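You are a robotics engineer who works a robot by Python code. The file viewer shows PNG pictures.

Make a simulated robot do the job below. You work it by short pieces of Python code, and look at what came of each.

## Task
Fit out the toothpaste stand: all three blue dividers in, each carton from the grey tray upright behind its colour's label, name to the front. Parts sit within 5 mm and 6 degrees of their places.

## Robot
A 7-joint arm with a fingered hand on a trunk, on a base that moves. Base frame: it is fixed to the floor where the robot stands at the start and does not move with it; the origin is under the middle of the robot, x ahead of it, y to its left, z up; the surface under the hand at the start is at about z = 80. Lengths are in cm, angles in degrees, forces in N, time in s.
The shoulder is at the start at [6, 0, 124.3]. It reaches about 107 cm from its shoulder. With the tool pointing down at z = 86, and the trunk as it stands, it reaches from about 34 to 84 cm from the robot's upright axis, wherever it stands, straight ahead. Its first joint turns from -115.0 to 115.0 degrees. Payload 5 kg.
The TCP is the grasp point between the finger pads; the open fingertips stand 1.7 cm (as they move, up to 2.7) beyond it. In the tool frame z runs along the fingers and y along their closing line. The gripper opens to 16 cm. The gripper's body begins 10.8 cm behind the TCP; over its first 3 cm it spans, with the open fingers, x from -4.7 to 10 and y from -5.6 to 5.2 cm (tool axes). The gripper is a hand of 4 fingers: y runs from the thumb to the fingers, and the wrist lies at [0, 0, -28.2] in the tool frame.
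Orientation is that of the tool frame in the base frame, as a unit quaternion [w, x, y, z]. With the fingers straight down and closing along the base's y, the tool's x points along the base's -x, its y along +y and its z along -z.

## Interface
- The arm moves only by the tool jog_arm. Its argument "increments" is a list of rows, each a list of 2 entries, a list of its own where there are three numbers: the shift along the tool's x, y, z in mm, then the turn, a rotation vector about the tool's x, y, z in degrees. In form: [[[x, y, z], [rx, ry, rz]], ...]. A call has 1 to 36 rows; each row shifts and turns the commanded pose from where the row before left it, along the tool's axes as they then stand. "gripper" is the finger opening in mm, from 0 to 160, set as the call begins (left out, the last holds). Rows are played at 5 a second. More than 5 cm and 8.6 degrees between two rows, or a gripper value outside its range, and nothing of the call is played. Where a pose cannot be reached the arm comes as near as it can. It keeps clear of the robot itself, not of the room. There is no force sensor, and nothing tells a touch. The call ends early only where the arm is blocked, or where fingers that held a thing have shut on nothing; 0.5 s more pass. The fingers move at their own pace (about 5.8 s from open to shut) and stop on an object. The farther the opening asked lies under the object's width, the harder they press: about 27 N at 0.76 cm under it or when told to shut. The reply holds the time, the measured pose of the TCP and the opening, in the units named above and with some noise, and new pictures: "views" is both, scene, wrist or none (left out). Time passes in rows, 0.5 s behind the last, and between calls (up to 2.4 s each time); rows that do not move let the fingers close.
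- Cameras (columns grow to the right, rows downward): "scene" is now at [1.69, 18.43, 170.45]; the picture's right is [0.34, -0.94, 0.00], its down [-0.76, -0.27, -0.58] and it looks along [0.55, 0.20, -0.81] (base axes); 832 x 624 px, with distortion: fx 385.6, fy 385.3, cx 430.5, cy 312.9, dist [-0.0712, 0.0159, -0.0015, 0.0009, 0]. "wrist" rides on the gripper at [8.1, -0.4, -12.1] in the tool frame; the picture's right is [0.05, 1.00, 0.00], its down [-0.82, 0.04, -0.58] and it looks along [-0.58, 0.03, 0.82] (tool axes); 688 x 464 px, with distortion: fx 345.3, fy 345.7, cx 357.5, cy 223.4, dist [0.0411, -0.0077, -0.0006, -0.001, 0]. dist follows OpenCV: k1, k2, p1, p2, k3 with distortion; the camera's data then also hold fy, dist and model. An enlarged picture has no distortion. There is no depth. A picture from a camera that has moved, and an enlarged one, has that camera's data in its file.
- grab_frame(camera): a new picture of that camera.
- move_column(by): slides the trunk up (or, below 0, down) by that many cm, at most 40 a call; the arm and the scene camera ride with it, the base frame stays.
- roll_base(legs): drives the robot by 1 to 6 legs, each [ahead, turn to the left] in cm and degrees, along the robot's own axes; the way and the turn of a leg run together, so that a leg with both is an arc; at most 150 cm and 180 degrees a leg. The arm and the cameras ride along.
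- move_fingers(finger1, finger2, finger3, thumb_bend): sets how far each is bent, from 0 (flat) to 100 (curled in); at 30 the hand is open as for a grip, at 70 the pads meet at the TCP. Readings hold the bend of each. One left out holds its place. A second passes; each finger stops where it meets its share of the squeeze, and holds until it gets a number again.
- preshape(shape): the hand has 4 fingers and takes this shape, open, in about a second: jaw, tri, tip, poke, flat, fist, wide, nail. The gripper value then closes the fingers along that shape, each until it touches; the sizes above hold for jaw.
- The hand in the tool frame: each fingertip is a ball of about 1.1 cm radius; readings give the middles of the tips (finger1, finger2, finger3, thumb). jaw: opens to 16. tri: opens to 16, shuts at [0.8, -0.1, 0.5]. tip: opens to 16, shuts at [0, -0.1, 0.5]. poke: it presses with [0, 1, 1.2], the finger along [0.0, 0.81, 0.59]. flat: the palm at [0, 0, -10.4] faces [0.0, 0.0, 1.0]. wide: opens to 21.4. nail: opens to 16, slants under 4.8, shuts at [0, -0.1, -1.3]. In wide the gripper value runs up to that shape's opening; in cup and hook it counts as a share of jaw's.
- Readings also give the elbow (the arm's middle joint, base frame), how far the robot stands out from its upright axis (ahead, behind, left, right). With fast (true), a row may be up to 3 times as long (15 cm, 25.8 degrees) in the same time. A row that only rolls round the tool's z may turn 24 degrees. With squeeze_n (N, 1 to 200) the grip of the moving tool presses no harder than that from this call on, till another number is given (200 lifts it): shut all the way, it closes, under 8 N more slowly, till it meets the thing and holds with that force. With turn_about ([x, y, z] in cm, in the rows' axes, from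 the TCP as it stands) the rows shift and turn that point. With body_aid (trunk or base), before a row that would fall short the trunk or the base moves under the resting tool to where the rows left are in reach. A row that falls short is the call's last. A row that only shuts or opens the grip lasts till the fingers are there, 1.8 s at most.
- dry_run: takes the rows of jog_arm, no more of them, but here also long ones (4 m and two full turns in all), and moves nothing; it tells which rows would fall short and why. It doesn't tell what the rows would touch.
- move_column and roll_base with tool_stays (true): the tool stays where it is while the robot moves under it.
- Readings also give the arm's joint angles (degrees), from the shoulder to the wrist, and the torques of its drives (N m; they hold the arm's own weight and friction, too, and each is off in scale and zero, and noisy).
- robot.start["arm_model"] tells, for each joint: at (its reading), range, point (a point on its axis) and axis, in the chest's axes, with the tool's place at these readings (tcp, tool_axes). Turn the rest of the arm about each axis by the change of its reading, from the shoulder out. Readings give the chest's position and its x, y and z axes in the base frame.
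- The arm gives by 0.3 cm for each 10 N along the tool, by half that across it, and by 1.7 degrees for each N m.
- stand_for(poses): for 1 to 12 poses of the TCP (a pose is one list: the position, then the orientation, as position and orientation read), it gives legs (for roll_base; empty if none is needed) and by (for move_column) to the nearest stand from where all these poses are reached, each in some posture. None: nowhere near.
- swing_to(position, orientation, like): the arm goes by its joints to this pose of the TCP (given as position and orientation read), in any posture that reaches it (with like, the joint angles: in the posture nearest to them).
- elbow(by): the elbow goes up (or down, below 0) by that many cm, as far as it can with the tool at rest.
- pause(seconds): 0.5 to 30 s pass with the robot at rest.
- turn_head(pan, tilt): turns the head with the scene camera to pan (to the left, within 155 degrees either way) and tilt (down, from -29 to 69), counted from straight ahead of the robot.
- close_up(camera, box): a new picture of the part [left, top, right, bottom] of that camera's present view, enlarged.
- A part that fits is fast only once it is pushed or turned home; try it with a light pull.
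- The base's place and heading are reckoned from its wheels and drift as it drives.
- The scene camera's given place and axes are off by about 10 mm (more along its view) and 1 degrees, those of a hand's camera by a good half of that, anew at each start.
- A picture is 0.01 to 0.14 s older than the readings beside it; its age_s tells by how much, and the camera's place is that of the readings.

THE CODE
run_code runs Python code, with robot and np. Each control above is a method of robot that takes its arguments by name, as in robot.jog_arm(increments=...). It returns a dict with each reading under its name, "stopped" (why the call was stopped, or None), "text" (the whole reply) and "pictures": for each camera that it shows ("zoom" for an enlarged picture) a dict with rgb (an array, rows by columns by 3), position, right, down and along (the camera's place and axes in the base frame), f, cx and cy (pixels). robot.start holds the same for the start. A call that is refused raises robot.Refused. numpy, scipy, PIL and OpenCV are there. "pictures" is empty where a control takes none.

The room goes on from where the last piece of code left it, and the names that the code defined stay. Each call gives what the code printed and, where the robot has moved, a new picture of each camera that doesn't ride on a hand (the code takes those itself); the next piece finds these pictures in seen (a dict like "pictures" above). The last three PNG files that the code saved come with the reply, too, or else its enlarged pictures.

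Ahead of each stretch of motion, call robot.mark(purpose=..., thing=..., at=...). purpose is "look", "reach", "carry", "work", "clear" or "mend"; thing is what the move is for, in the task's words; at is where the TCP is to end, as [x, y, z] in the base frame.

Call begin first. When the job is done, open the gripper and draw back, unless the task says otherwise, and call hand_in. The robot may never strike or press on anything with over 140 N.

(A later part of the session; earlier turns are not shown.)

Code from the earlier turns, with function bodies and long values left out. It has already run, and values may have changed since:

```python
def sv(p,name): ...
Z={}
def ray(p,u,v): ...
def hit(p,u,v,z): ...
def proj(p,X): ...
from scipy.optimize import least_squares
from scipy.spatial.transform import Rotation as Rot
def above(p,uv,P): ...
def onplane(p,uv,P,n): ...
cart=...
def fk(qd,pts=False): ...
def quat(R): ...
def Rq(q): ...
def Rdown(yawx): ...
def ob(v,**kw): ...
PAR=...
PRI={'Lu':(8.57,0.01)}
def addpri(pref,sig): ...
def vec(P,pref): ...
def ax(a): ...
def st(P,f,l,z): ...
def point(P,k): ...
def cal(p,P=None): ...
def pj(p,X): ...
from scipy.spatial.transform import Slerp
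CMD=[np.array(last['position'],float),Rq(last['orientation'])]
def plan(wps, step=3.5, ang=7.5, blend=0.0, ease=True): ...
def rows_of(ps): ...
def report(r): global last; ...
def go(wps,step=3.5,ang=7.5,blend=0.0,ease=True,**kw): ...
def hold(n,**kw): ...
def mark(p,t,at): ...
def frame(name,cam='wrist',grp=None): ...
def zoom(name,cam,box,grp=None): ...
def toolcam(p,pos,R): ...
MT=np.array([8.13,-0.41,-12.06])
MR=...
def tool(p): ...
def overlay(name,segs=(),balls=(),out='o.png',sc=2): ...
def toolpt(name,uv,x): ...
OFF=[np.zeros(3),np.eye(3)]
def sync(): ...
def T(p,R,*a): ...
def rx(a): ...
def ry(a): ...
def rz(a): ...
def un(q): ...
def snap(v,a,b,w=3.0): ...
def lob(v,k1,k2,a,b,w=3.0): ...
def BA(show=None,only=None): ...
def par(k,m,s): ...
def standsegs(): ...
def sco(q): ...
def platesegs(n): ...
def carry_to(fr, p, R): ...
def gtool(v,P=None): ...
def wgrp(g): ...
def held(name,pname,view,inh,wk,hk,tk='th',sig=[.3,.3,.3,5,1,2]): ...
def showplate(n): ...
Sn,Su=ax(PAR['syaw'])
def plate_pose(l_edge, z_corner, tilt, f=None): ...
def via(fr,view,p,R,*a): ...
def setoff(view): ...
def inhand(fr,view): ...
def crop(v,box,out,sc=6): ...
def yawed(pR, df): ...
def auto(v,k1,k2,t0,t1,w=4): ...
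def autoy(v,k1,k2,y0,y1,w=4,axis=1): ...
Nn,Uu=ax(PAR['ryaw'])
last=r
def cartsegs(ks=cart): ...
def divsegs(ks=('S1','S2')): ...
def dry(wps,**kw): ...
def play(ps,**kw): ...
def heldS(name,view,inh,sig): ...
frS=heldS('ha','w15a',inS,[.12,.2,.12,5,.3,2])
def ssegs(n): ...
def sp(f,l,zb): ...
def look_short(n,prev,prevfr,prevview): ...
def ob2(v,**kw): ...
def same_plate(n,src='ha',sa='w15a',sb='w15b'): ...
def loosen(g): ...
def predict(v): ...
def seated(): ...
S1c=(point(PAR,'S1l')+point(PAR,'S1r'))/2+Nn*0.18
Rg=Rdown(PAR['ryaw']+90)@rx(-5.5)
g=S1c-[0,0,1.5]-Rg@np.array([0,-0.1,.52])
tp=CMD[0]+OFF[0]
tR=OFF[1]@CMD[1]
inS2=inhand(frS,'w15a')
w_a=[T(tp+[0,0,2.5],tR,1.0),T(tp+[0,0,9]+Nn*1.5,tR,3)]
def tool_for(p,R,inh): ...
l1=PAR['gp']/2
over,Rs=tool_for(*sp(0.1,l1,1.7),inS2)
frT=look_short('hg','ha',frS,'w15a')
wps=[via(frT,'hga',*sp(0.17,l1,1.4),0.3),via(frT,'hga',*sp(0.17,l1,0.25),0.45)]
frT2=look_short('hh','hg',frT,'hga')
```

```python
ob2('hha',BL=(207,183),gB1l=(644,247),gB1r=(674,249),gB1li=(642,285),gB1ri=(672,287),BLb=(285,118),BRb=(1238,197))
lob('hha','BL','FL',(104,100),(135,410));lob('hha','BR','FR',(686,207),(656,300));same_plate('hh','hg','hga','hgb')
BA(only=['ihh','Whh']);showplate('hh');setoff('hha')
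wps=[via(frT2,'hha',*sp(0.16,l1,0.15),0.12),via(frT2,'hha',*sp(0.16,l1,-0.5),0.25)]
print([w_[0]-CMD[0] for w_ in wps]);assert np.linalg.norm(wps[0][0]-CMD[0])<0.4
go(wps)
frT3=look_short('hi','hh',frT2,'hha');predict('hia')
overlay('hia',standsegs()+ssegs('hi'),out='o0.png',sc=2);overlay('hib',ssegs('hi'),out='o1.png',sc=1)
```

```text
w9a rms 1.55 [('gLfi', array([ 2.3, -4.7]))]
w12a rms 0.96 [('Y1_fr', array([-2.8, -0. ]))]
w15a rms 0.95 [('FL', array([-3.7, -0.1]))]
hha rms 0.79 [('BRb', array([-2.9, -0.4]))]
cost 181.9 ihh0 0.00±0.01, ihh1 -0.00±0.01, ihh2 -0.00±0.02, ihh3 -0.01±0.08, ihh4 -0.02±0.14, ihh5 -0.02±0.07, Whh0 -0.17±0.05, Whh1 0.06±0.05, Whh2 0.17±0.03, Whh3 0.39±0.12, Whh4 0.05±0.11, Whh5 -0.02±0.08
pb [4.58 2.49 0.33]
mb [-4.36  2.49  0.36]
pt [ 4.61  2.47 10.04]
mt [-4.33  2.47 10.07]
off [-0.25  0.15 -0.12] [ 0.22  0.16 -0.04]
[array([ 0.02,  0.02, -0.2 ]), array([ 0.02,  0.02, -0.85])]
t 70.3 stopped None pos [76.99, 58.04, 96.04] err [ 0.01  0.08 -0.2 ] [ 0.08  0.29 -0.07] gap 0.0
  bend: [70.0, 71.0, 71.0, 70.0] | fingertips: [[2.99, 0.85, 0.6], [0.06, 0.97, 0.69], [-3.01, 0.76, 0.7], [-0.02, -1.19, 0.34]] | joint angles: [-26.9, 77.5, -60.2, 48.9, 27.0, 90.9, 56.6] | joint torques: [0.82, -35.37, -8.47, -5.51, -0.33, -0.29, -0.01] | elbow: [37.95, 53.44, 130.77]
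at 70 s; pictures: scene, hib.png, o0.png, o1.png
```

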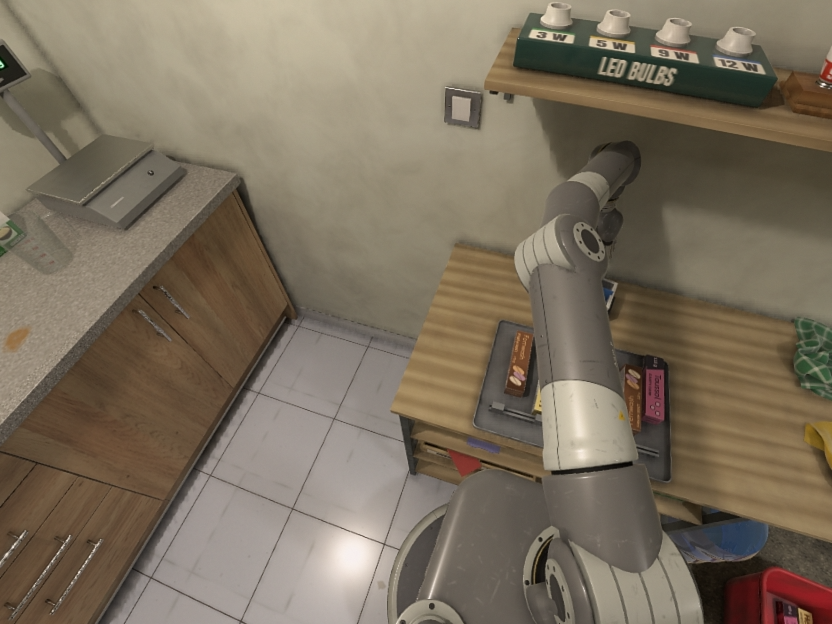

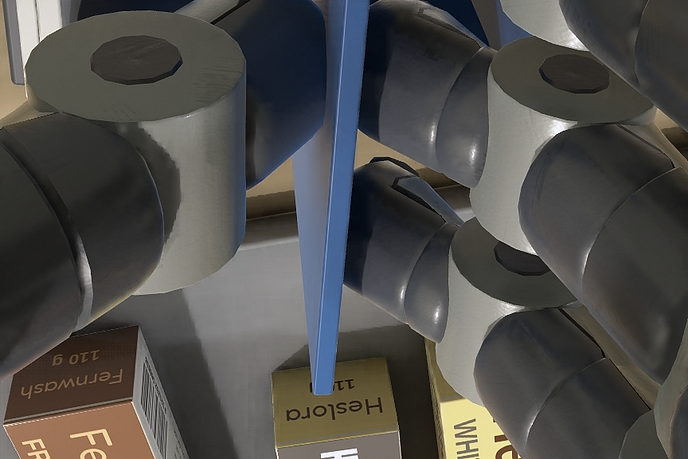

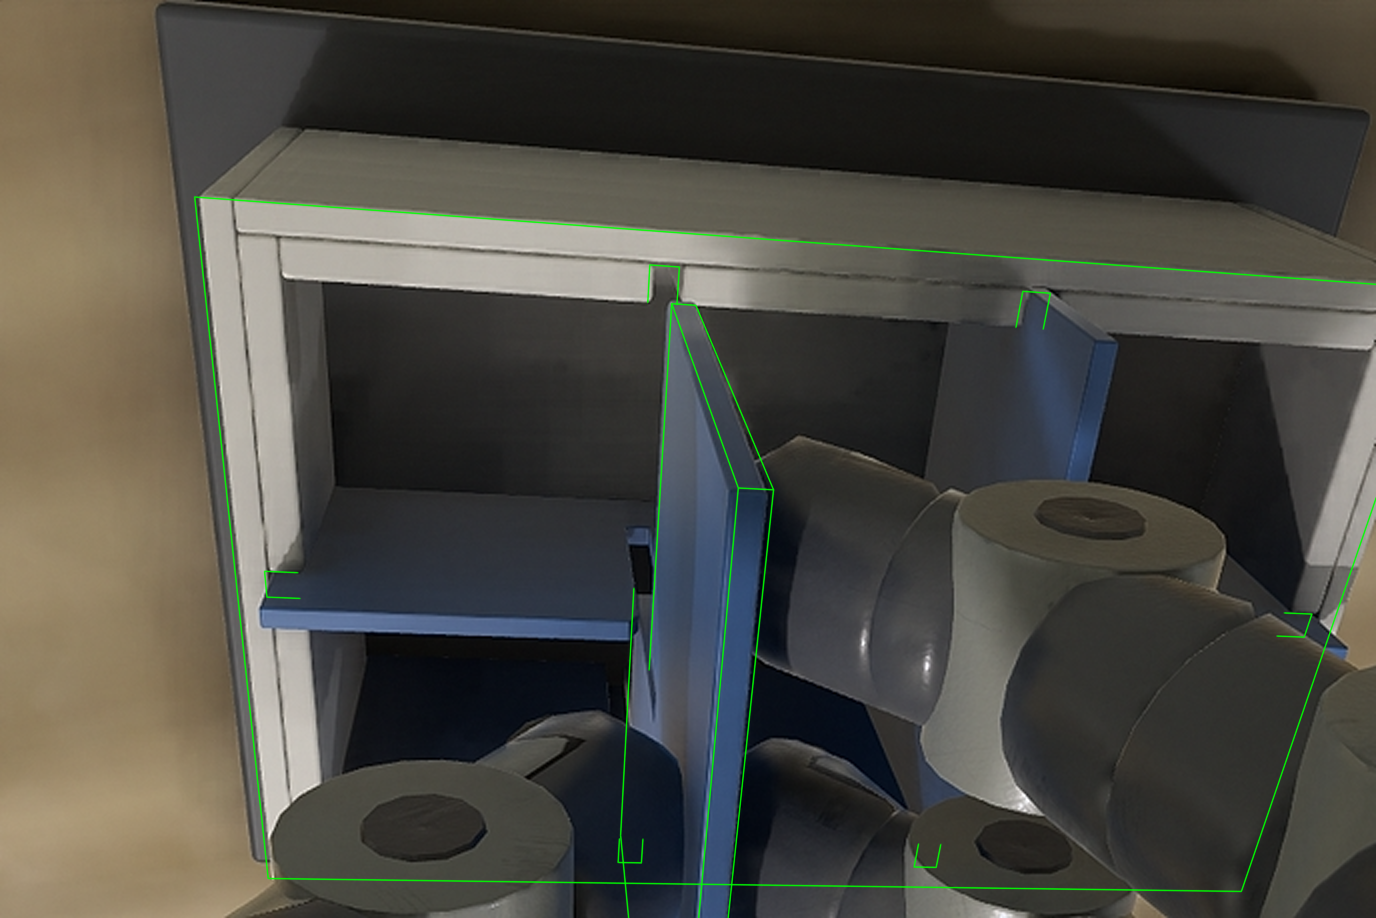

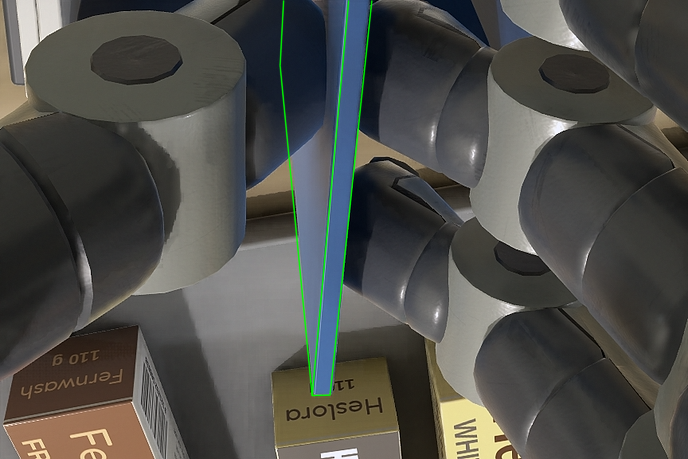

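```python
ob2('hia',BL=(199,197),gB1l=(652,264),gB1r=(684,266),gB1li=(650,303),BLb=(280,127),BRb=(1262,204),hippt=(767,488),hipmt=(731,487),hipms=(667,304),hipps=(693,305))
ob('hib',himmt=(314,394),himpt=(332,394))
lob('hia','BL','FL',(101,108),(137,425))
lob('hia','hipms','himms',(333,162),(326,290),2);lob('hib','himmt','himmb',(311,370),(294,165),2);lob('hia','hipps','hippt',(349,160),(380,237),2)
BA(only=['ihi','Whi']);showplate('hi');setoff('hia')
wps=[via(frT3,'hia',*sp(0.02,l1,-1.6),0.4),via(frT3,'hia',*sp(0.0,l1,-2.95),0.35)]
print([w_[0]-CMD[0] for w_ in wps]);assert np.linalg.norm((wps[0][0]-CMD[0])[:2])<0.3
go(wps)
frT4=look_short('hj','hi',frT3,'hia');predict('hja')
overlay('hja',standsegs()+ssegs('hj'),out='o0.png',sc=2);overlay('hjb',ssegs('hj'),out='o1.png',sc=1);crop('hja',(290,120,390,190),'o2.png',8)
```

```text
w9a rms 1.55 [('gLfi', array([ 2.3, -4.7]))]
w12a rms 0.96 [('Y1_fr', array([-2.8, -0. ]))]
w15a rms 0.95 [('FL', array([-3.7, -0.1]))]
hha rms 0.79 [('BRb', array([-2.9, -0.4]))]
cost 191.9 ihi0 -0.00±0.01, ihi1 -0.01±0.01, ihi2 0.02±0.02, ihi3 -0.14±0.10, ihi4 -0.01±0.14, ihi5 -0.51±0.07, Whi0 -0.16±0.05, Whi1 0.08±0.05, Whi2 0.15±0.05, Whi3 0.33±0.13, Whi4 0.06±0.12, Whi5 -0.09±0.09
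pb [ 4.6   2.57 -0.62]
mb [-4.34  2.51 -0.59]
pt [4.63 2.56 9.09]
mt [-4.31  2.5   9.12]
off [-0.26  0.19 -0.21] [ 0.38  0.4  -0.14]
[array([-0.13, -0.08, -1.  ]), array([-0.15, -0.08, -2.35])]
t 72.2 stopped None pos [76.86, 57.85, 93.61] err [ 0.03 -0.03 -0.28] [ 0.05  0.02 -0.11] gap 0.0
  bend: [70.0, 71.0, 71.0, 70.0] | fingertips: [[2.99, 0.85, 0.6], [0.06, 0.97, 0.69], [-3.01, 0.76, 0.7], [-0.02, -1.19, 0.34]] | joint angles: [-27.4, 78.8, -59.5, 50.2, 28.8, 87.7, 57.9] | joint torques: [1.36, -34.87, -8.63, -5.15, -0.5, -0.4, 0.07] | elbow: [37.88, 54.21, 129.97]
at 72 s; pictures: scene, o0.png, o1.png, o2.png
```

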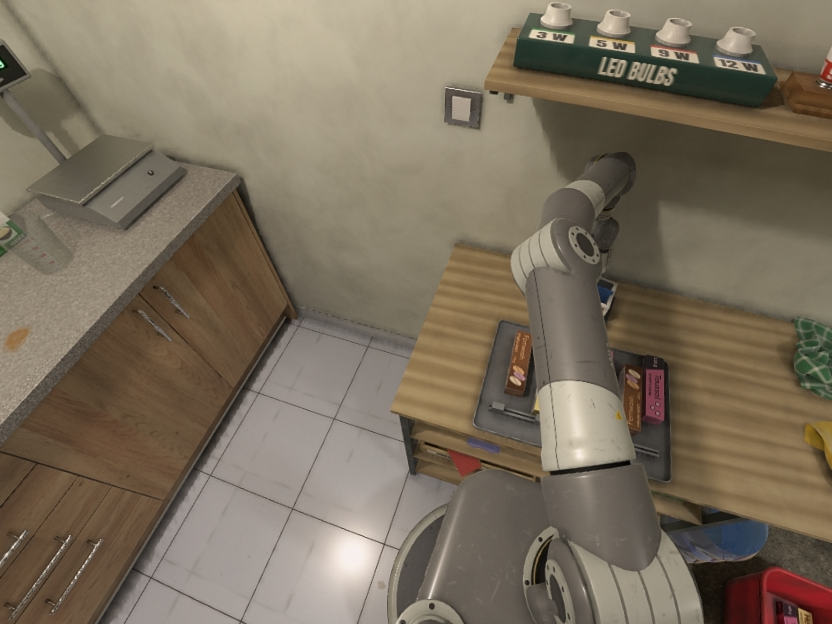

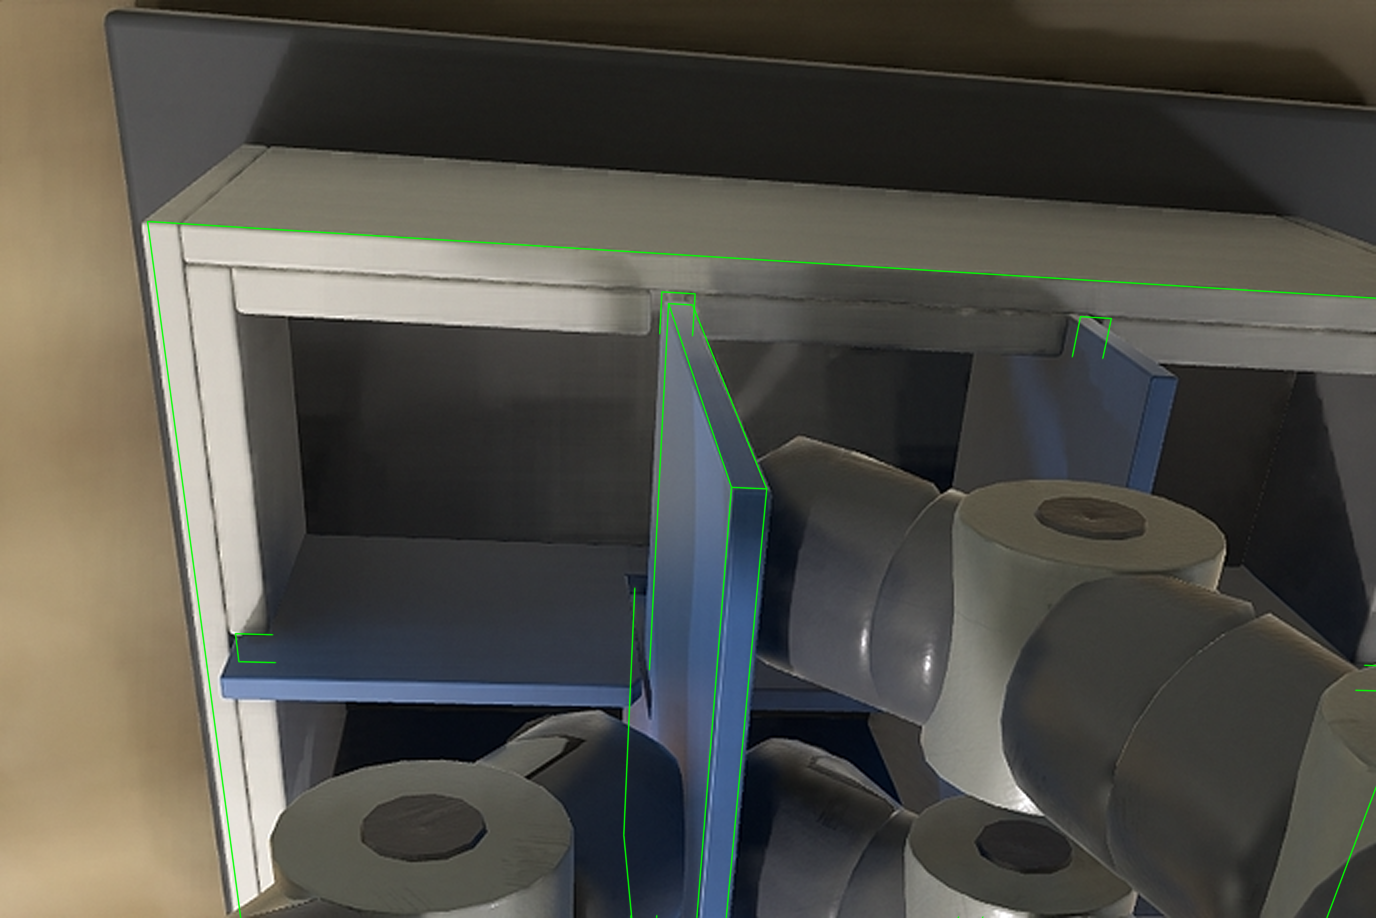

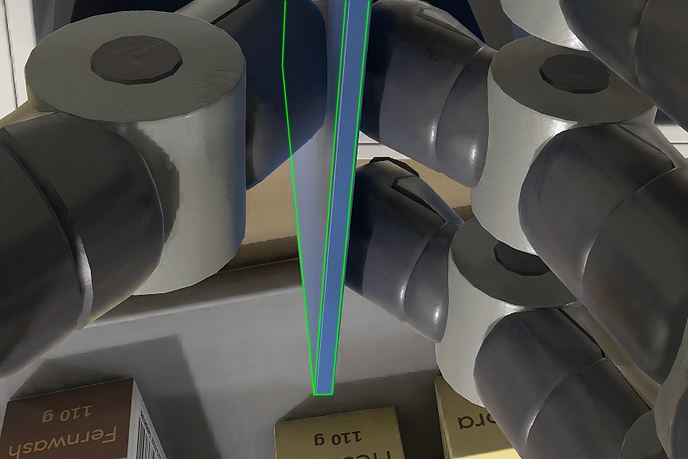

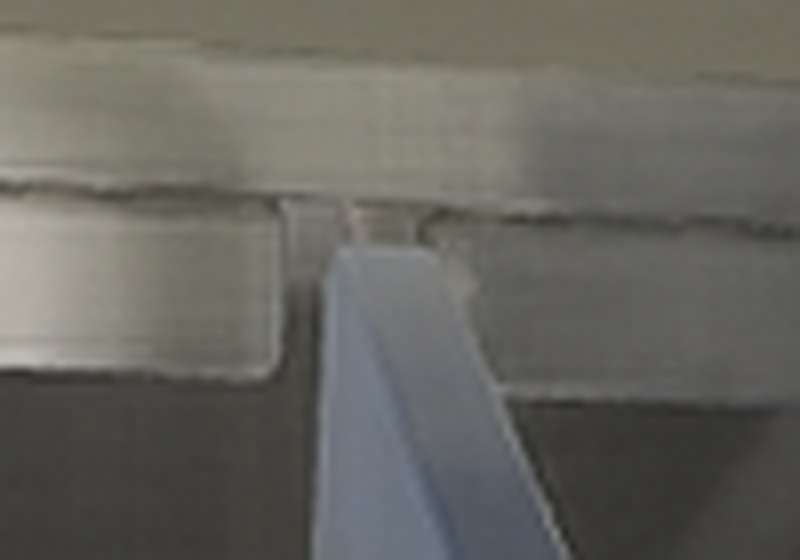

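```python
c=CMD[0]+Su*0.08
go([(c,None,0.06),(c-[0,0,0.8],None,0.25)])
zoom('hka','wrist',[185,0,515,220],'Whk');crop('hka',(290,120,390,190),'o2.png',8)
```

```text
t 73.8 stopped None pos [76.88, 58.1, 92.67] err [ 0.06  0.14 -0.42] [-0.06  0.   -0.11] gap 0.0
  bend: [70.0, 71.0, 71.0, 70.0] | fingertips: [[2.99, 0.85, 0.6], [0.06, 0.97, 0.69], [-3.01, 0.76, 0.7], [-0.02, -1.19, 0.34]] | joint angles: [-27.2, 79.5, -59.2, 49.7, 29.2, 87.1, 58.4] | joint torques: [0.07, -36.31, -8.41, -5.5, -0.29, -0.33, 0.02] | elbow: [37.9, 53.87, 129.48]
at 74 s; pictures: scene, hka.png, o2.png
```

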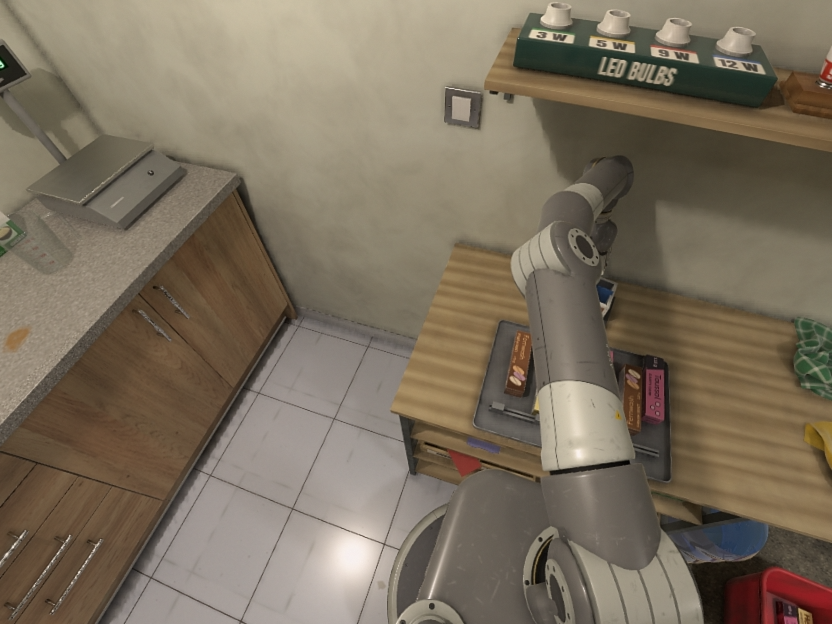

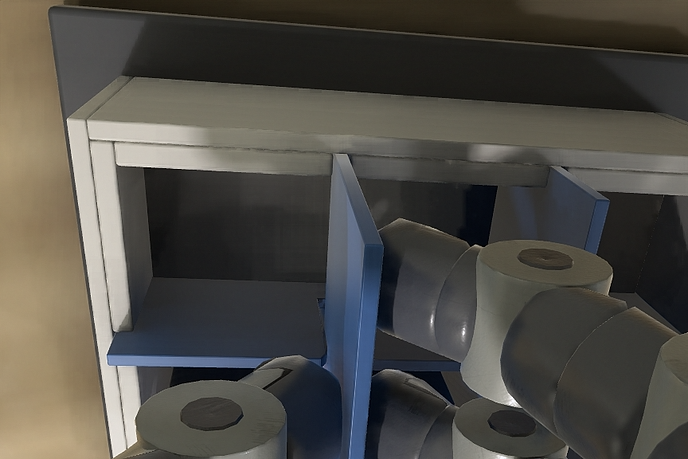

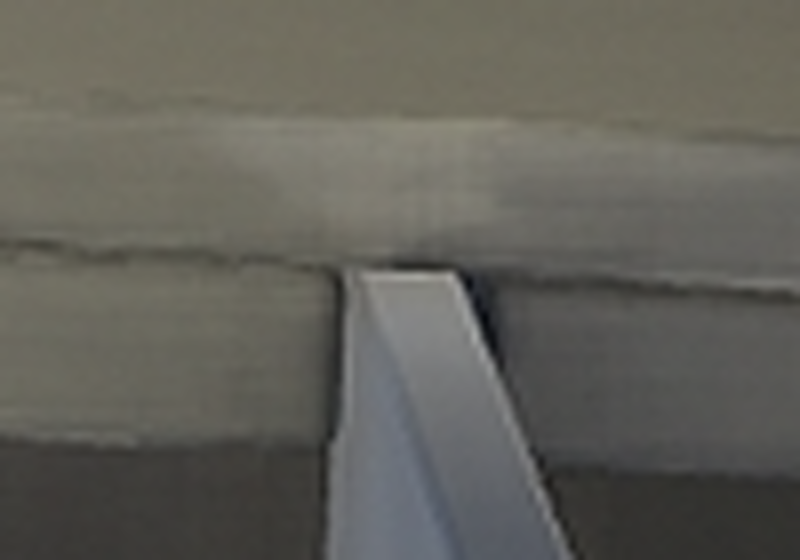

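```python
c=CMD[0].copy()
go([(np.r_[c[:2],91.7],None,0.45)])
mark('clear','second short blue divider',CMD[0]+OFF[0]+[0,0,5]-Sn*6)
go([(CMD[0]+[0,0,0.25],None,0.1),(CMD[0]+[0,0,0.5],None,0.12)],gripper=14)
zoom('hla','wrist',[185,0,515,220],'Whl');zoom('hlb','wrist',[255,180,455,330],'Whl');predict('hla')
for i,v in enumerate(('hla','hlb')): overlay(v,standsegs()+seated(),out='o%d.png'%i,sc=1)
# tray rim near the right pink carton, from earlier pictures
def tri(obs):
    A=np.zeros((3,3));b=np.zeros(3)
    for v,uv in obs:
        o,d=ray(cal(Z[v]),*uv);M=np.eye(3)-np.outer(d,d);A+=M;b+=M@o
    return np.linalg.solve(A,b)
Nn,Uu=ax(PAR['ryaw']);R0=np.array([PAR['rx'],PAR['ry'],0])
for z in(80.8,81.1,81.4,81.7):
    print(z,'right rim',un(hit(cal(Z['r']),615,330,z))[0],un(hit(cal(Z['s1b']),638,250,z))[0],un(hit(cal(Z['w3b']),290,307,z))[0],'far rim',un(hit(cal(Z['r']),300,83,z))[1],un(hit(cal(Z['w1c']),400,294,z))[1])
for k in cart: print(k,[un(point(PAR,k+'_'+e)) for e in('fl','fr','nl')])
```

```text
t 75.1 stopped None pos [76.89, 58.03, 91.64] err [ 0.07  0.07 -0.06] [-0.06  0.   -0.11] gap 0.0
  bend: [70.0, 71.0, 71.0, 70.0] | fingertips: [[2.99, 0.85, 0.6], [0.04, 0.87, 0.48], [-3.01, 0.76, 0.7], [-0.02, -1.19, 0.34]] | joint angles: [-26.8, 80.7, -58.8, 48.9, 29.7, 86.3, 59.1] | joint torques: [0.76, -35.76, -8.46, -5.61, -0.09, -0.6, 0.09] | elbow: [38.01, 53.75, 128.85]
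t 77.4 stopped None pos [76.81, 58.01, 91.95] err [-0.01  0.05 -0.25] [-0.05 -0.11 -0.1 ] gap 1.37
  bend: [67.0, 67.0, 67.0, 67.0] | fingertips: [[2.93, 1.67, 0.66], [-0.03, 1.72, 0.6], [-3.05, 1.7, 0.63], [0.02, -2.0, 0.4]] | joint angles: [-27.0, 80.1, -58.8, 49.6, 29.6, 86.1, 58.8] | joint torques: [1.11, -35.37, -8.48, -4.95, -0.38, -0.19, -0.02] | elbow: [37.83, 53.82, 129.02]
80.8 right rim -3.360899906679135 -3.1857009650785093 -3.312470690813734 far rim 26.941680771442623 26.717634531127526
81.1 right rim -3.2816080950984072 -3.0300395945454497 -2.9904597730525824 far rim 26.699391565565115 26.575201916050215
81.4 right rim -3.202316283517672 -2.8743782240123776 -2.6684488552914116 far rim 26.457102359687592 26.432769300972897
81.7 right rim -3.1230244719369384 -2.7187168534793122 -2.346437937530257 far rim 26.214813153810084 26.290336685895586
B1 [array([37.89, 22.32, 83.66]), array([33.55, 22.43, 83.66]), array([37.45,  5.11, 83.66])]
Y1 [array([29.29, 18.89, 83.66]), array([24.94, 18.72, 83.66]), array([29.94,  1.69, 83.66])]
Y2 [array([23.35, 19.84, 83.66]), array([19.  , 19.86, 83.66]), array([23.3 ,  2.63, 83.66])]
P1 [array([17.12, 23.12, 83.66]), array([12.78, 23.39, 83.66]), array([16.02,  5.94, 83.66])]
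B2 [array([ 9.51, 20.79, 83.66]), array([ 5.16, 20.76, 83.66]), array([ 9.65,  3.58, 83.66])]
P2 [array([ 4.03, 25.29, 83.66]), array([-0.32, 25.23, 83.66]), array([ 4.26,  8.08, 83.66])]
at 77 s; pictures: scene, hlb.png, o0.png, o1.png
```

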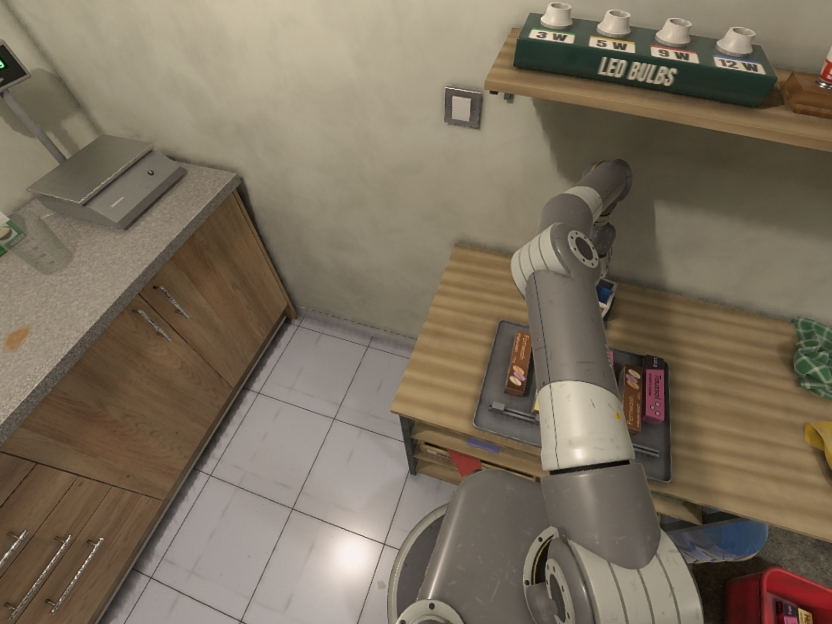

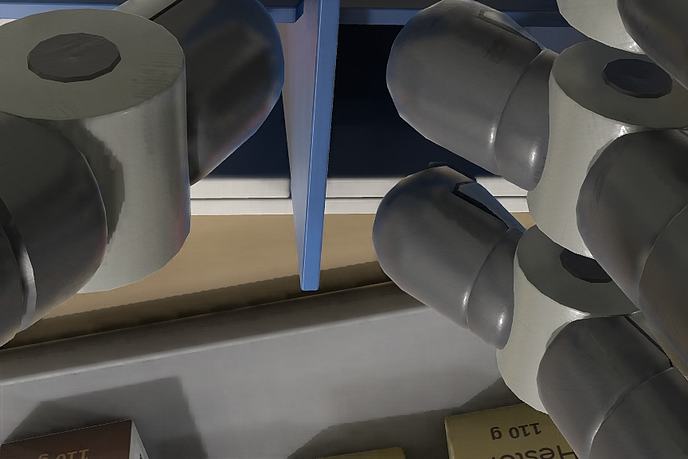

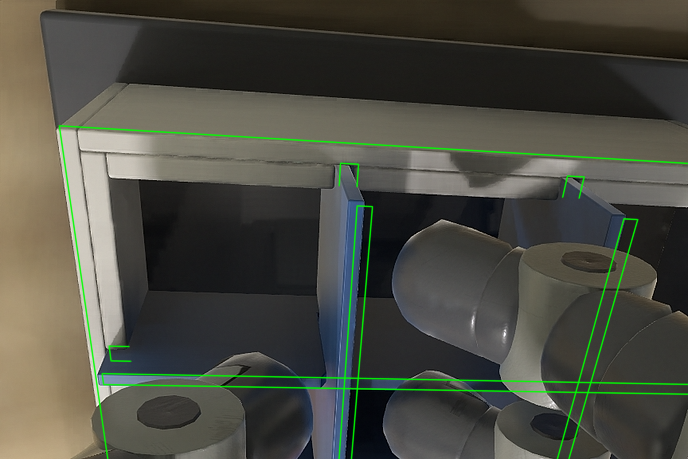

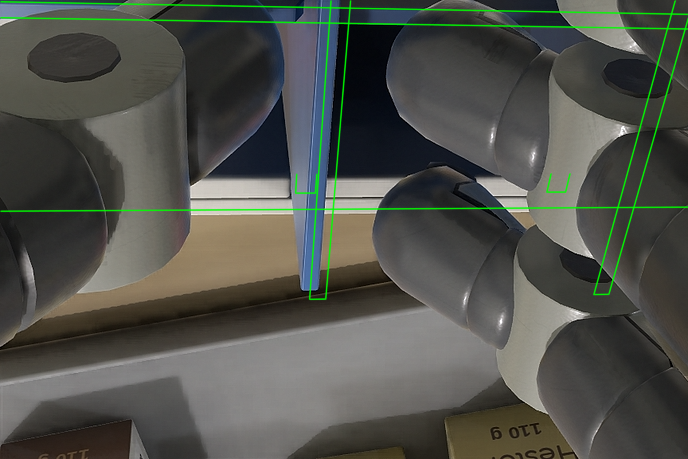

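```python
OFF[0]=np.array([-0.2,0.1,-0.1]);OFF[1]=np.eye(3)
def Rgrasp(k,tau): return Rdown(PAR[k+'a'])@ry(-tau)@rx(-1.9)
Rm=Slerp([0,1],Rot.from_matrix([CMD[1],Rgrasp('P2',22)]))(0.25).as_matrix()
wps=[(CMD[0]+[0,0,2.5],None,1.5),(CMD[0]+[0,0,5]-Sn*7-Su*4,Rm)]
assert dry(wps,blend=1.0)
go(wps,blend=1.0)
PIN=np.array([0,-0.05,0.5])
def grasp(k,d,tau,depth=1.7):
    n,u=ax(PAR[k+'a']);c=np.array([PAR[k+'x'],PAR[k+'y'],PAR['cz']-depth])-n*d;R=Rgrasp(k,tau);return c-R@PIN,R
g,Rg=grasp('P2',2.2,22)
mark('reach','pink Taussol carton',g)
r=robot.preshape(shape='tip');print(r['text'])
print(np.array([un(g+Rg@np.array(t)) for t in r['fingertips']]))
frame('w17');
```

```text
7 every row is in reach
t 79.3 stopped None pos [70.8, 52.76, 96.88] err [-0.05  0.22 -0.32] [-0.02 -0.14 -0.19] gap 1.37
  bend: [67.0, 67.0, 67.0, 67.0] | fingertips: [[2.93, 1.67, 0.66], [-0.03, 1.72, 0.6], [-3.04, 1.83, 0.61], [0.02, -2.0, 0.4]] | joint angles: [-33.0, 70.2, -59.6, 69.1, 25.9, 88.0, 46.4] | joint torques: [1.65, -31.56, -10.25, -5.78, -0.48, 0.06, 0.12] | elbow: [34.57, 55.31, 135.54]
time: 80.2
position: [70.81, 52.75, 96.88]
orientation: [0.057, 0.988, 0.138, -0.037]
finger_gap: 15.93
shape: tip
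bend: [10.0, 31.0, 10.0, 30.0]
fingertips: [[3.02, 11.44, -0.69], [-0.07, 8.85, 0.7], [-2.99, 11.33, -0.59], [0.08, -8.89, 0.64]]
joint angles: [-32.9, 70.3, -59.6, 69.0, 25.8, 88.1, 46.4]
joint torques: [0.54, -31.82, -9.66, -5.27, -0.35, -0.18, -0.03]
elbow: [34.57, 55.31, 135.54]
trunk travel left (down, up): [-85.3, 13.7]
robot x, y, heading: [4.18, 24.84, 21.0]
stands out: [84.0, 30.2, 34.5, 34.5]
chest position: [4.28, 25.3, 124.34]
chest axes: [[0.9324, 0.3614, -0.0001], [-0.3614, 0.9324, -0.0001], [0.0, 0.0002, 1.0]]
head pan, tilt: [19.8, 54.3]
[[-9.6  26.3  82.29]
 [-7.01 22.91 82.08]
 [-9.42 20.69 84.44]
 [10.72 23.09 81.53]]
at 80 s; pictures: scene, w17.png
```

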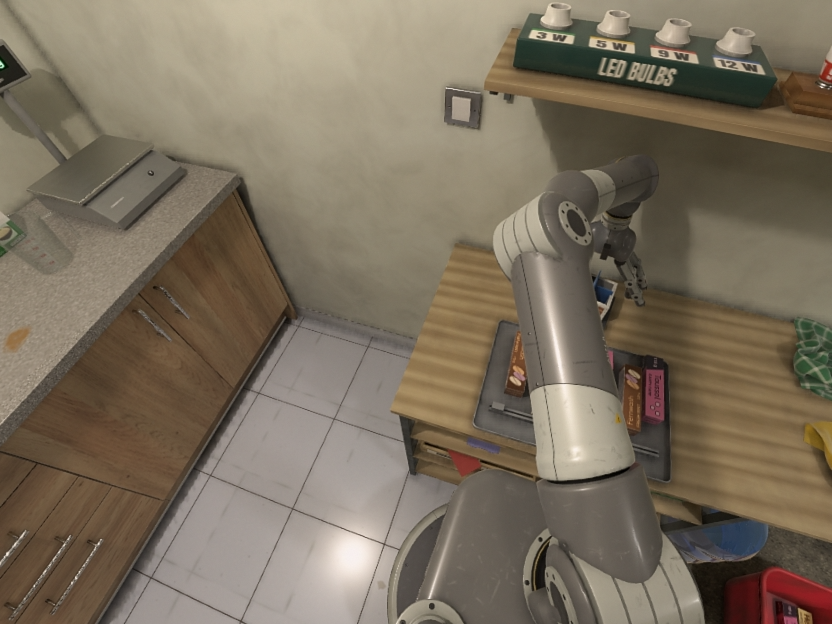

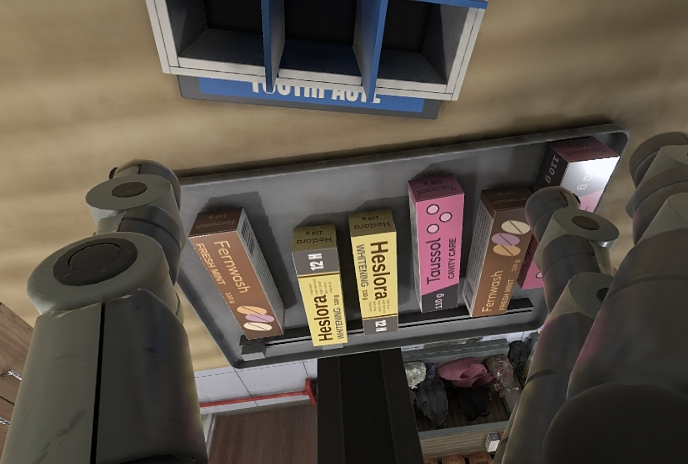

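```python
wps=[T(g+[0,0,9],Rg,2.0),T(g+[0,0,4.2],Rg,1.2)]
assert dry(wps+[T(g,Rg)],blend=1.5)
go(wps,blend=1.5,gripper=56)
frame('w18',grp='W18');predict('w18');zoom('s18','scene',[590,280,750,420],'S18');zoom('s18s','scene',[530,250,622,328],'S18')
overlay('w18',cartsegs(),out='o0.png',sc=1);overlay('s18s',seated(),out='o1.png',sc=1);sv(Z['s18'],'o2.png')
print(np.array([un(g+Rg@np.array(t)) for t in last['fingertips']]))
```

```text
21 every row is in reach
t 84.3 stopped None pos [70.36, 29.3, 86.46] err [-0.04 -0.07 -0.27] [-0.05 -0.08 -0.19] gap 5.62
  bend: [1.0, 56.0, 1.0, 56.0] | fingertips: [[2.92, 12.54, -1.43], [0.06, 3.85, 0.58], [-2.99, 12.53, -1.48], [0.07, -4.03, 0.36]] | joint angles: [-9.0, 80.2, -52.4, 61.5, 15.6, 94.1, 22.8] | joint torques: [0.15, -33.32, -9.04, -4.93, -0.65, 0.01, 0.08] | elbow: [44.71, 44.09, 128.52]
[[-10.68  26.48  83.05]
 [ -2.01  23.08  81.99]
 [-10.59  21.02  85.31]
 [  5.87  23.18  81.95]]
at 84 s; pictures: scene, o0.png, o1.png, o2.png
```

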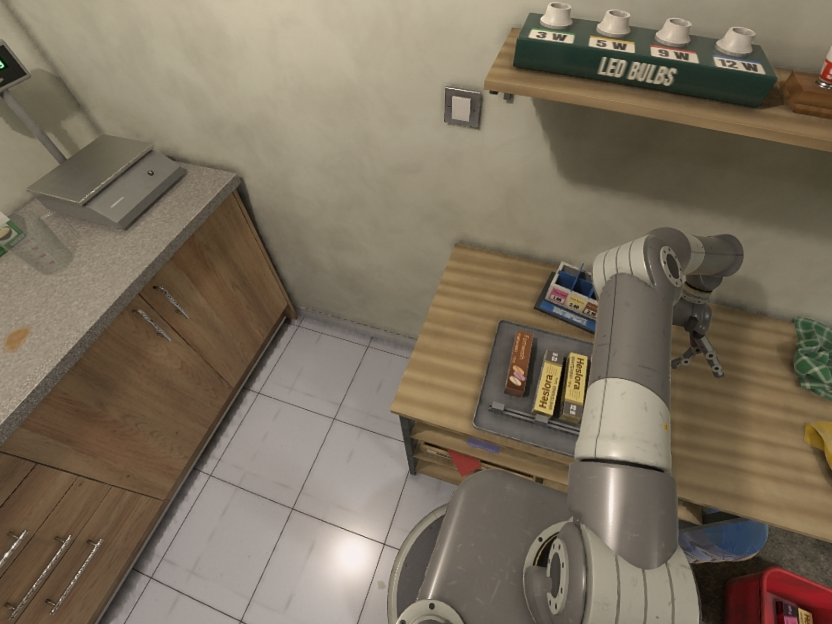

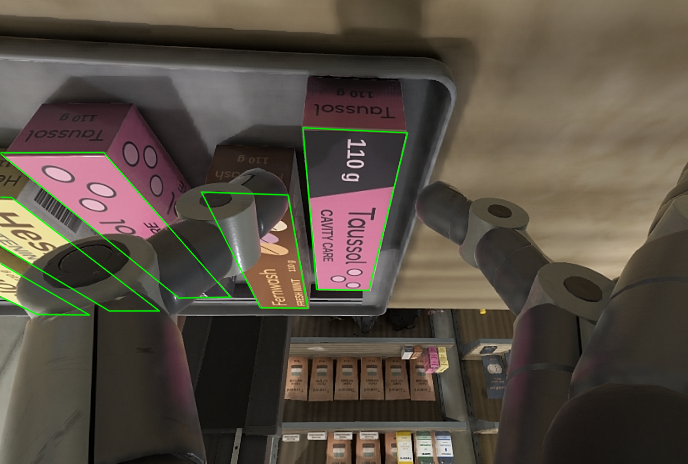

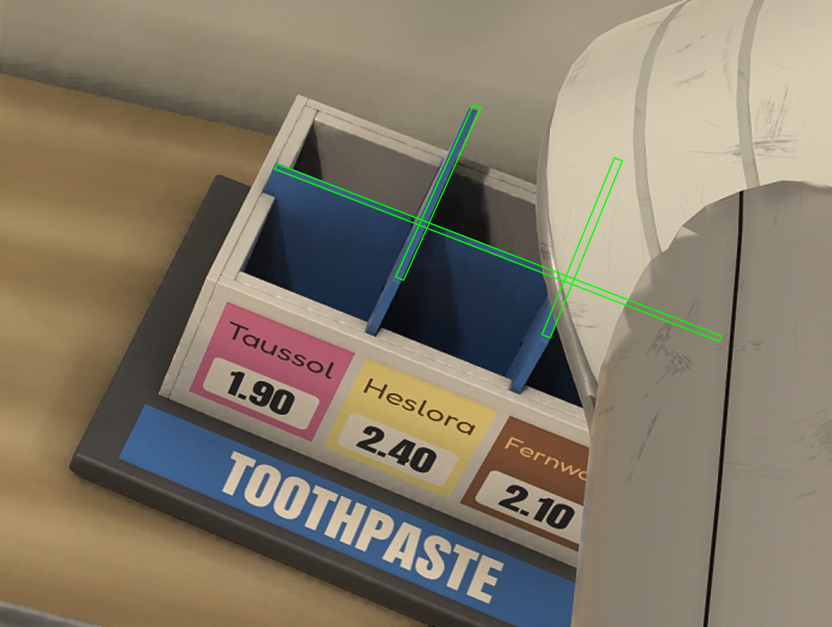

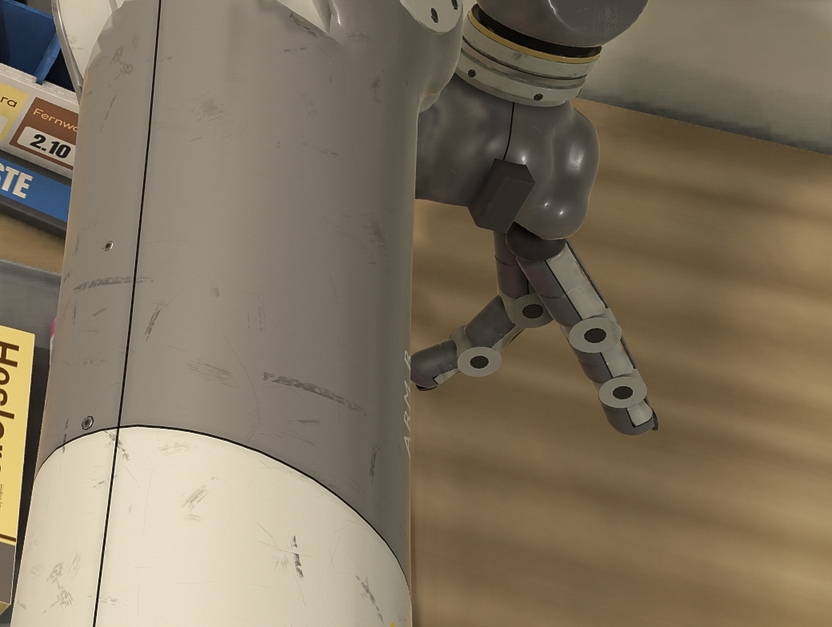

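```python
OFF[0]=np.array([-0.2,0.05,-0.15])
g2=g+Uu*0.15+[0,0,0.08]
go([T(g2+[0,0,2.5],Rg,1.2),T(g2,Rg,1.0)])
hold(1,gripper=0,squeeze_n=22)
frame('w19',grp='W19');predict('w19');overlay('w19',cartsegs(['P2']),out='o0.png',sc=1)
def Rup(tau): return Rdown(PAR['syaw'])@ry(90-tau)@rx(-1.9)
CF={'back':2.1,'front':-2.1};CLAT={'P':5.0,'Y':0.0,'B':-5.0}
def place(row,col,zb,d,tau):
    R=Rup(tau);return st(PAR,CF[row],CLAT[col],zb+PAR['CL']-d)-R@PIN,R
pp,Rp=place('back','P',92.0,2.2,22)
R60=Rdown(PAR['P2a']-4)@ry(60-22)@rx(-1.9)
w_lift=[T(g2+[0,0,1.2],Rg,1.0),T(g2+[0,0,18.5]+Uu*1.0-Nn*1.0,R60)]
w_car=[T(pp+[0,0,1.0]-Sn*10-Su*5,Rp),T(pp+[0,0,0.6],Rp,2.5),T(pp,Rp,1)]
print(dry(w_lift+w_car,blend=1.2,ang=5))
```

```text
t 85.8 stopped None pos [70.27, 29.61, 82.53] err [-0.07  0.05 -0.13] [-0.09 -0.1  -0.41] gap 5.57
  bend: [1.0, 57.0, 1.0, 56.0] | fingertips: [[2.92, 12.54, -1.43], [0.06, 3.85, 0.58], [-2.99, 12.53, -1.48], [0.07, -4.03, 0.36]] | joint angles: [-8.2, 83.9, -51.0, 59.2, 17.9, 91.3, 25.2] | joint torques: [0.75, -32.0, -8.16, -3.5, -0.82, -0.12, 0.01] | elbow: [44.96, 43.59, 126.2]
t 87.5 stopped None pos [70.27, 29.61, 82.48] err [-0.07  0.05 -0.18] [ 0.17 -0.04 -0.24] gap 3.99
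  bend: [15.0, 62.0, 15.0, 59.0] | fingertips: [[2.94, 10.85, -0.21], [0.01, 2.84, 0.66], [-2.99, 10.86, -0.34], [0.01, -3.31, 0.28]] | joint angles: [-8.0, 83.9, -50.9, 59.2, 17.9, 91.4, 25.0] | joint torques: [1.55, -32.82, -8.57, -3.79, -0.69, -0.18, 0.01] | elbow: [44.96, 43.59, 126.2]
28 every row is in reach
True
at 88 s; pictures: scene, w19.png, o0.png
```

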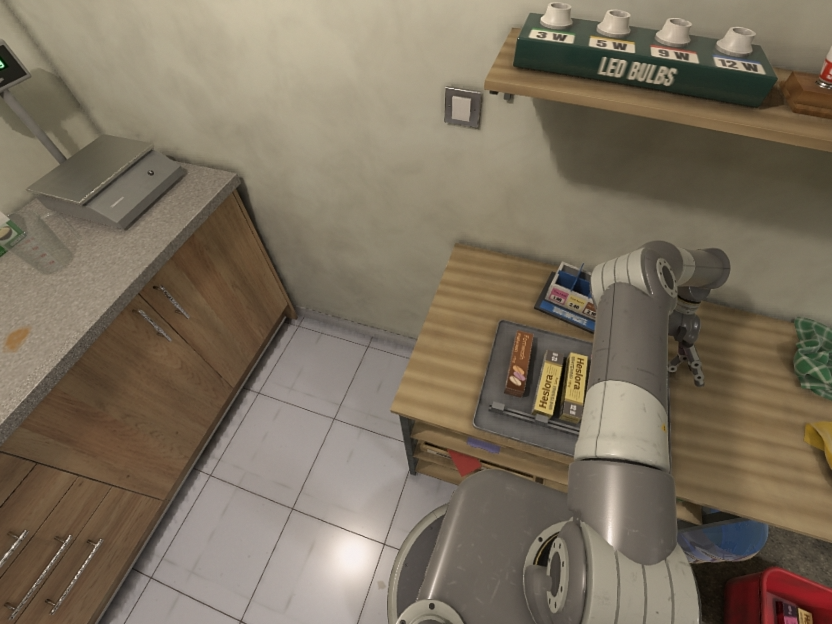

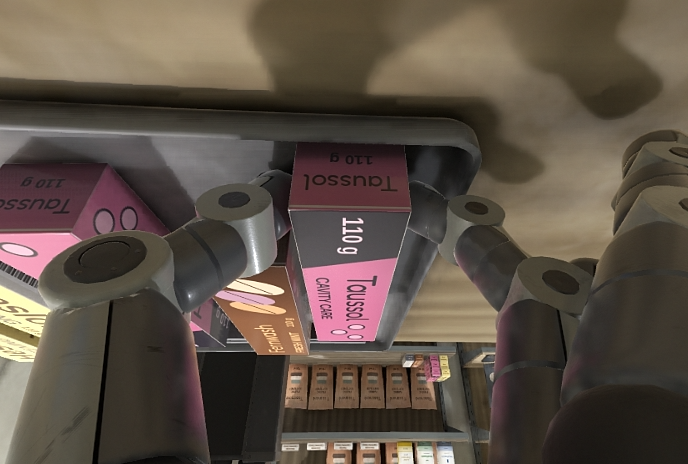

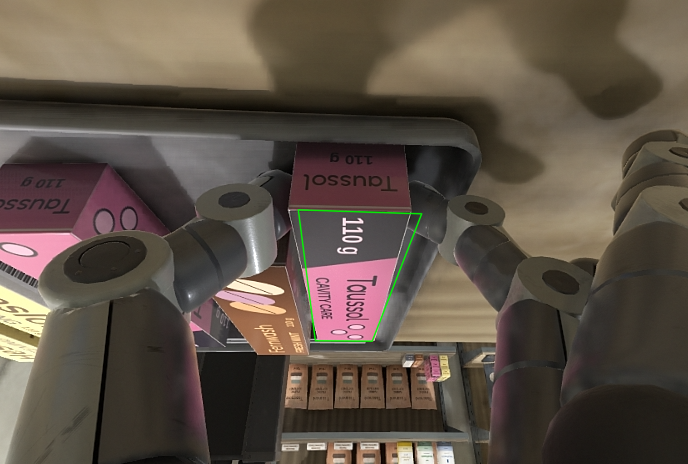

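```python
mark('carry','pink Taussol carton',pp-[0,0,7.5])
go(w_lift,blend=1.2,ang=5)
frame('w20',grp='W20');zoom('s20','scene',[590,230,790,420],'S20');
```

```text
t 91.2 stopped None pos [69.0, 30.11, 100.92] err [-0.02  0.05 -0.24] [-0.13  0.26  0.03] gap 3.9
  bend: [27.0, 61.0, 27.0, 60.0] | fingertips: [[3.04, 9.47, 0.53], [0.01, 2.84, 0.66], [-3.0, 9.41, 0.5], [0.05, -3.27, 0.4]] | joint angles: [-16.1, 37.5, -46.1, 125.9, 104.7, 41.0, -40.3] | joint torques: [0.16, -21.43, -5.76, -6.69, 0.56, 0.61, -0.04] | elbow: [32.08, 40.47, 153.54]
at 91 s; pictures: scene, w20.png, s20.png
```

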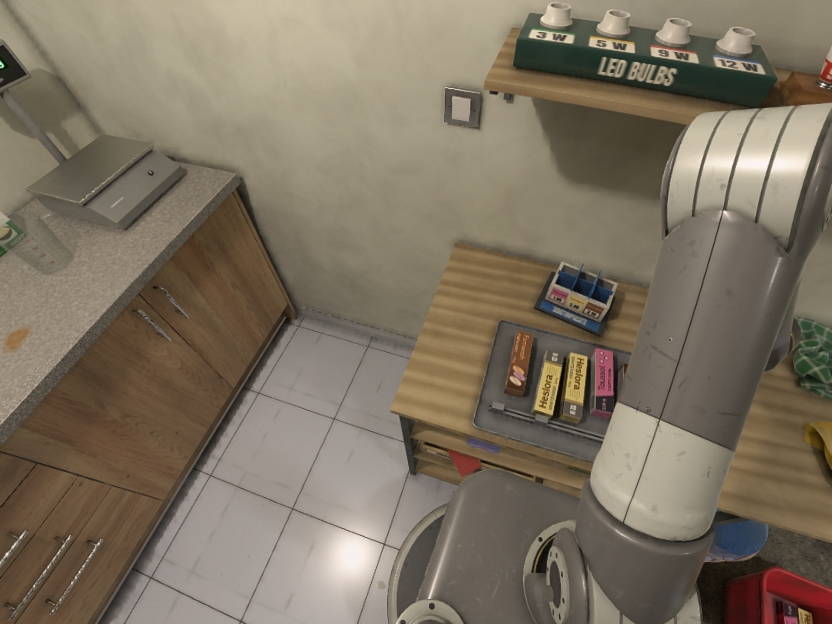

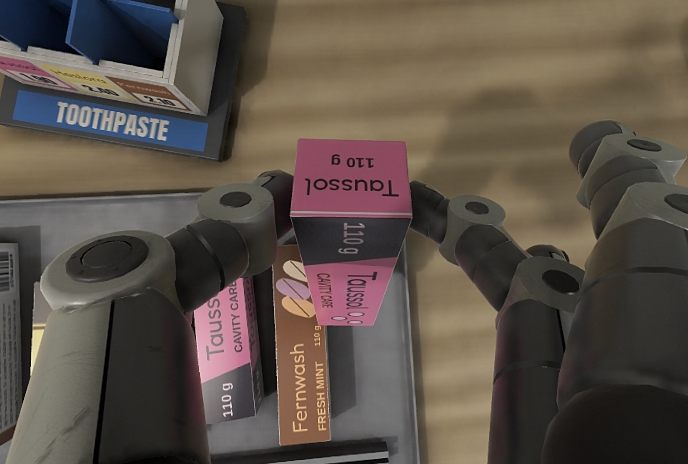

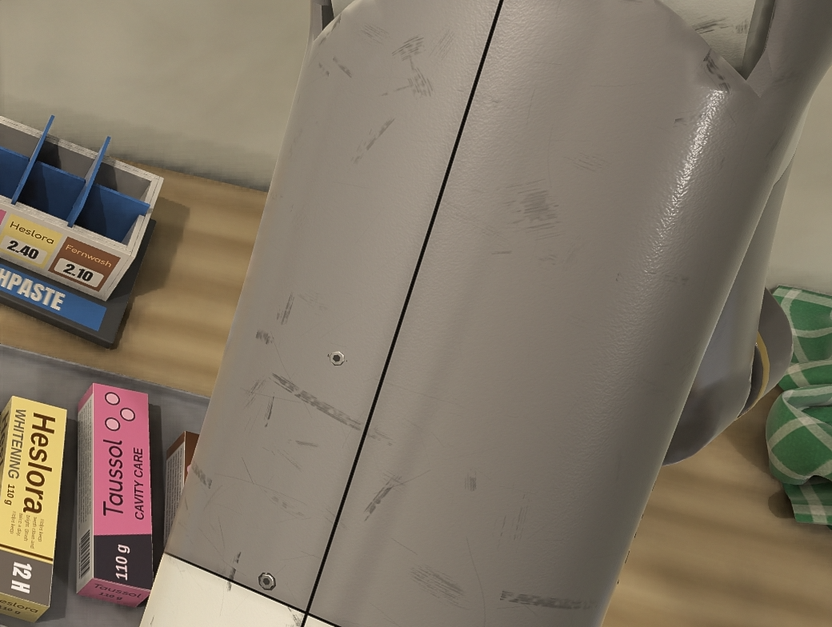

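```python
def ccorner(k):  # T/B top or bottom end, F/K name face or back, L/R
    return np.array([0 if k[0]=='T' else -PAR['CL'],PAR['CW']/2*(1 if k[2]=='R' else -1),PAR['CT']/2*(-1 if k[1]=='F' else 1)])
def toolview(v):
    p=dict(Z[v]);p.update(position=MT,right=MR[:,0],down=MR[:,1],along=MR[:,2]);p.pop('grp',None);return cal(p)
def fit_carton(v,pts,init=None):
    p=toolview(v);C=np.array([ccorner(k) for k in pts]);uv=np.array(list(pts.values()),float)
    f=lambda x:(pj(p,x[:3]+C@Rot.from_rotvec(x[3:]).as_matrix().T)-uv).ravel()
    r=least_squares(f,[2,0,0,0,.4,0]);R=Rot.from_rotvec(r.x[3:]).as_matrix()
    print('res',np.abs(r.fun).max().round(1),'angles',Rot.from_matrix(R).as_euler('yxz',degrees=True),'pinch in carton',R.T@(np.array([0,-.2,.5])-r.x[:3]))
    return r.x[:3],R
RC=Rdown(PAR['syaw'])@ry(90)
def cpose(row,col,zb,df=0,dl=0): return st(PAR,CF[row]+df,CLAT[col]+dl,zb+PAR['CL']),RC
inC=fit_carton('w20',dict(TKL=(298,138.5),TKR=(406,141),TFL=(290,214),TFR=(412,217),BFL=(314,325),BFR=(374,325)))
fit_carton('w19',dict(TKL=(297,142),TKR=(405,144),TFL=(289,209),TFR=(411,212),BFL=(315,340),BFR=(376,340)))
pp,Rp=tool_for(*cpose('back','P',92.0),inC)
w_car=[T(pp+[0,0,1.0]-Sn*10-Su*5,Rp),T(pp+[0,0,0.6],Rp,2.5),T(pp,Rp,1)]
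assert dry(w_car,blend=1.2,ang=5)
go(w_car,blend=1.2,ang=5)
def csegs(v,inh):
    tp,tR=gtool(v);f=lambda k:tp+tR@(inh[0]+inh[1]@ccorner(k))
    return [[f(k) for k in('TFL','TKL','TKR','TFR','TFL','BFL','BFR','TFR')]]
def look_carton(n,inh):
    zoom(n,'wrist',[170,120,530,400],'W'+n);predict(n);overlay(n,standsegs()[:1]+seated()+csegs(n,inh),out='o0.png',sc=2)
    zoom(n+'s','scene',[515,190,645,330],'S'+n)
look_carton('ca',inC)
```

```text
res 2.4 angles [26.29  1.38 -0.97] pinch in carton [-2.17 -0.05 -0.2 ]
res 2.3 angles [21.84  0.94 -1.43] pinch in carton [-2.02 -0.04 -0.23]
15 every row is in reach
t 94.6 stopped None pos [77.78, 60.77, 107.11] err [ 0.15  0.08 -0.3 ] [-0.15  0.19  0.02] gap 3.9
  bend: [27.0, 61.0, 27.0, 60.0] | fingertips: [[3.04, 9.47, 0.53], [0.01, 2.84, 0.66], [-3.0, 9.41, 0.5], [0.05, -3.27, 0.4]] | joint angles: [-62.4, 70.7, -68.8, 108.9, 150.6, 30.8, -12.2] | joint torques: [0.19, -24.12, -14.27, -2.77, 0.93, 0.4, -0.05] | elbow: [17.59, 63.59, 135.77]
at 95 s; pictures: scene, ca.png, o0.png, cas.png
```

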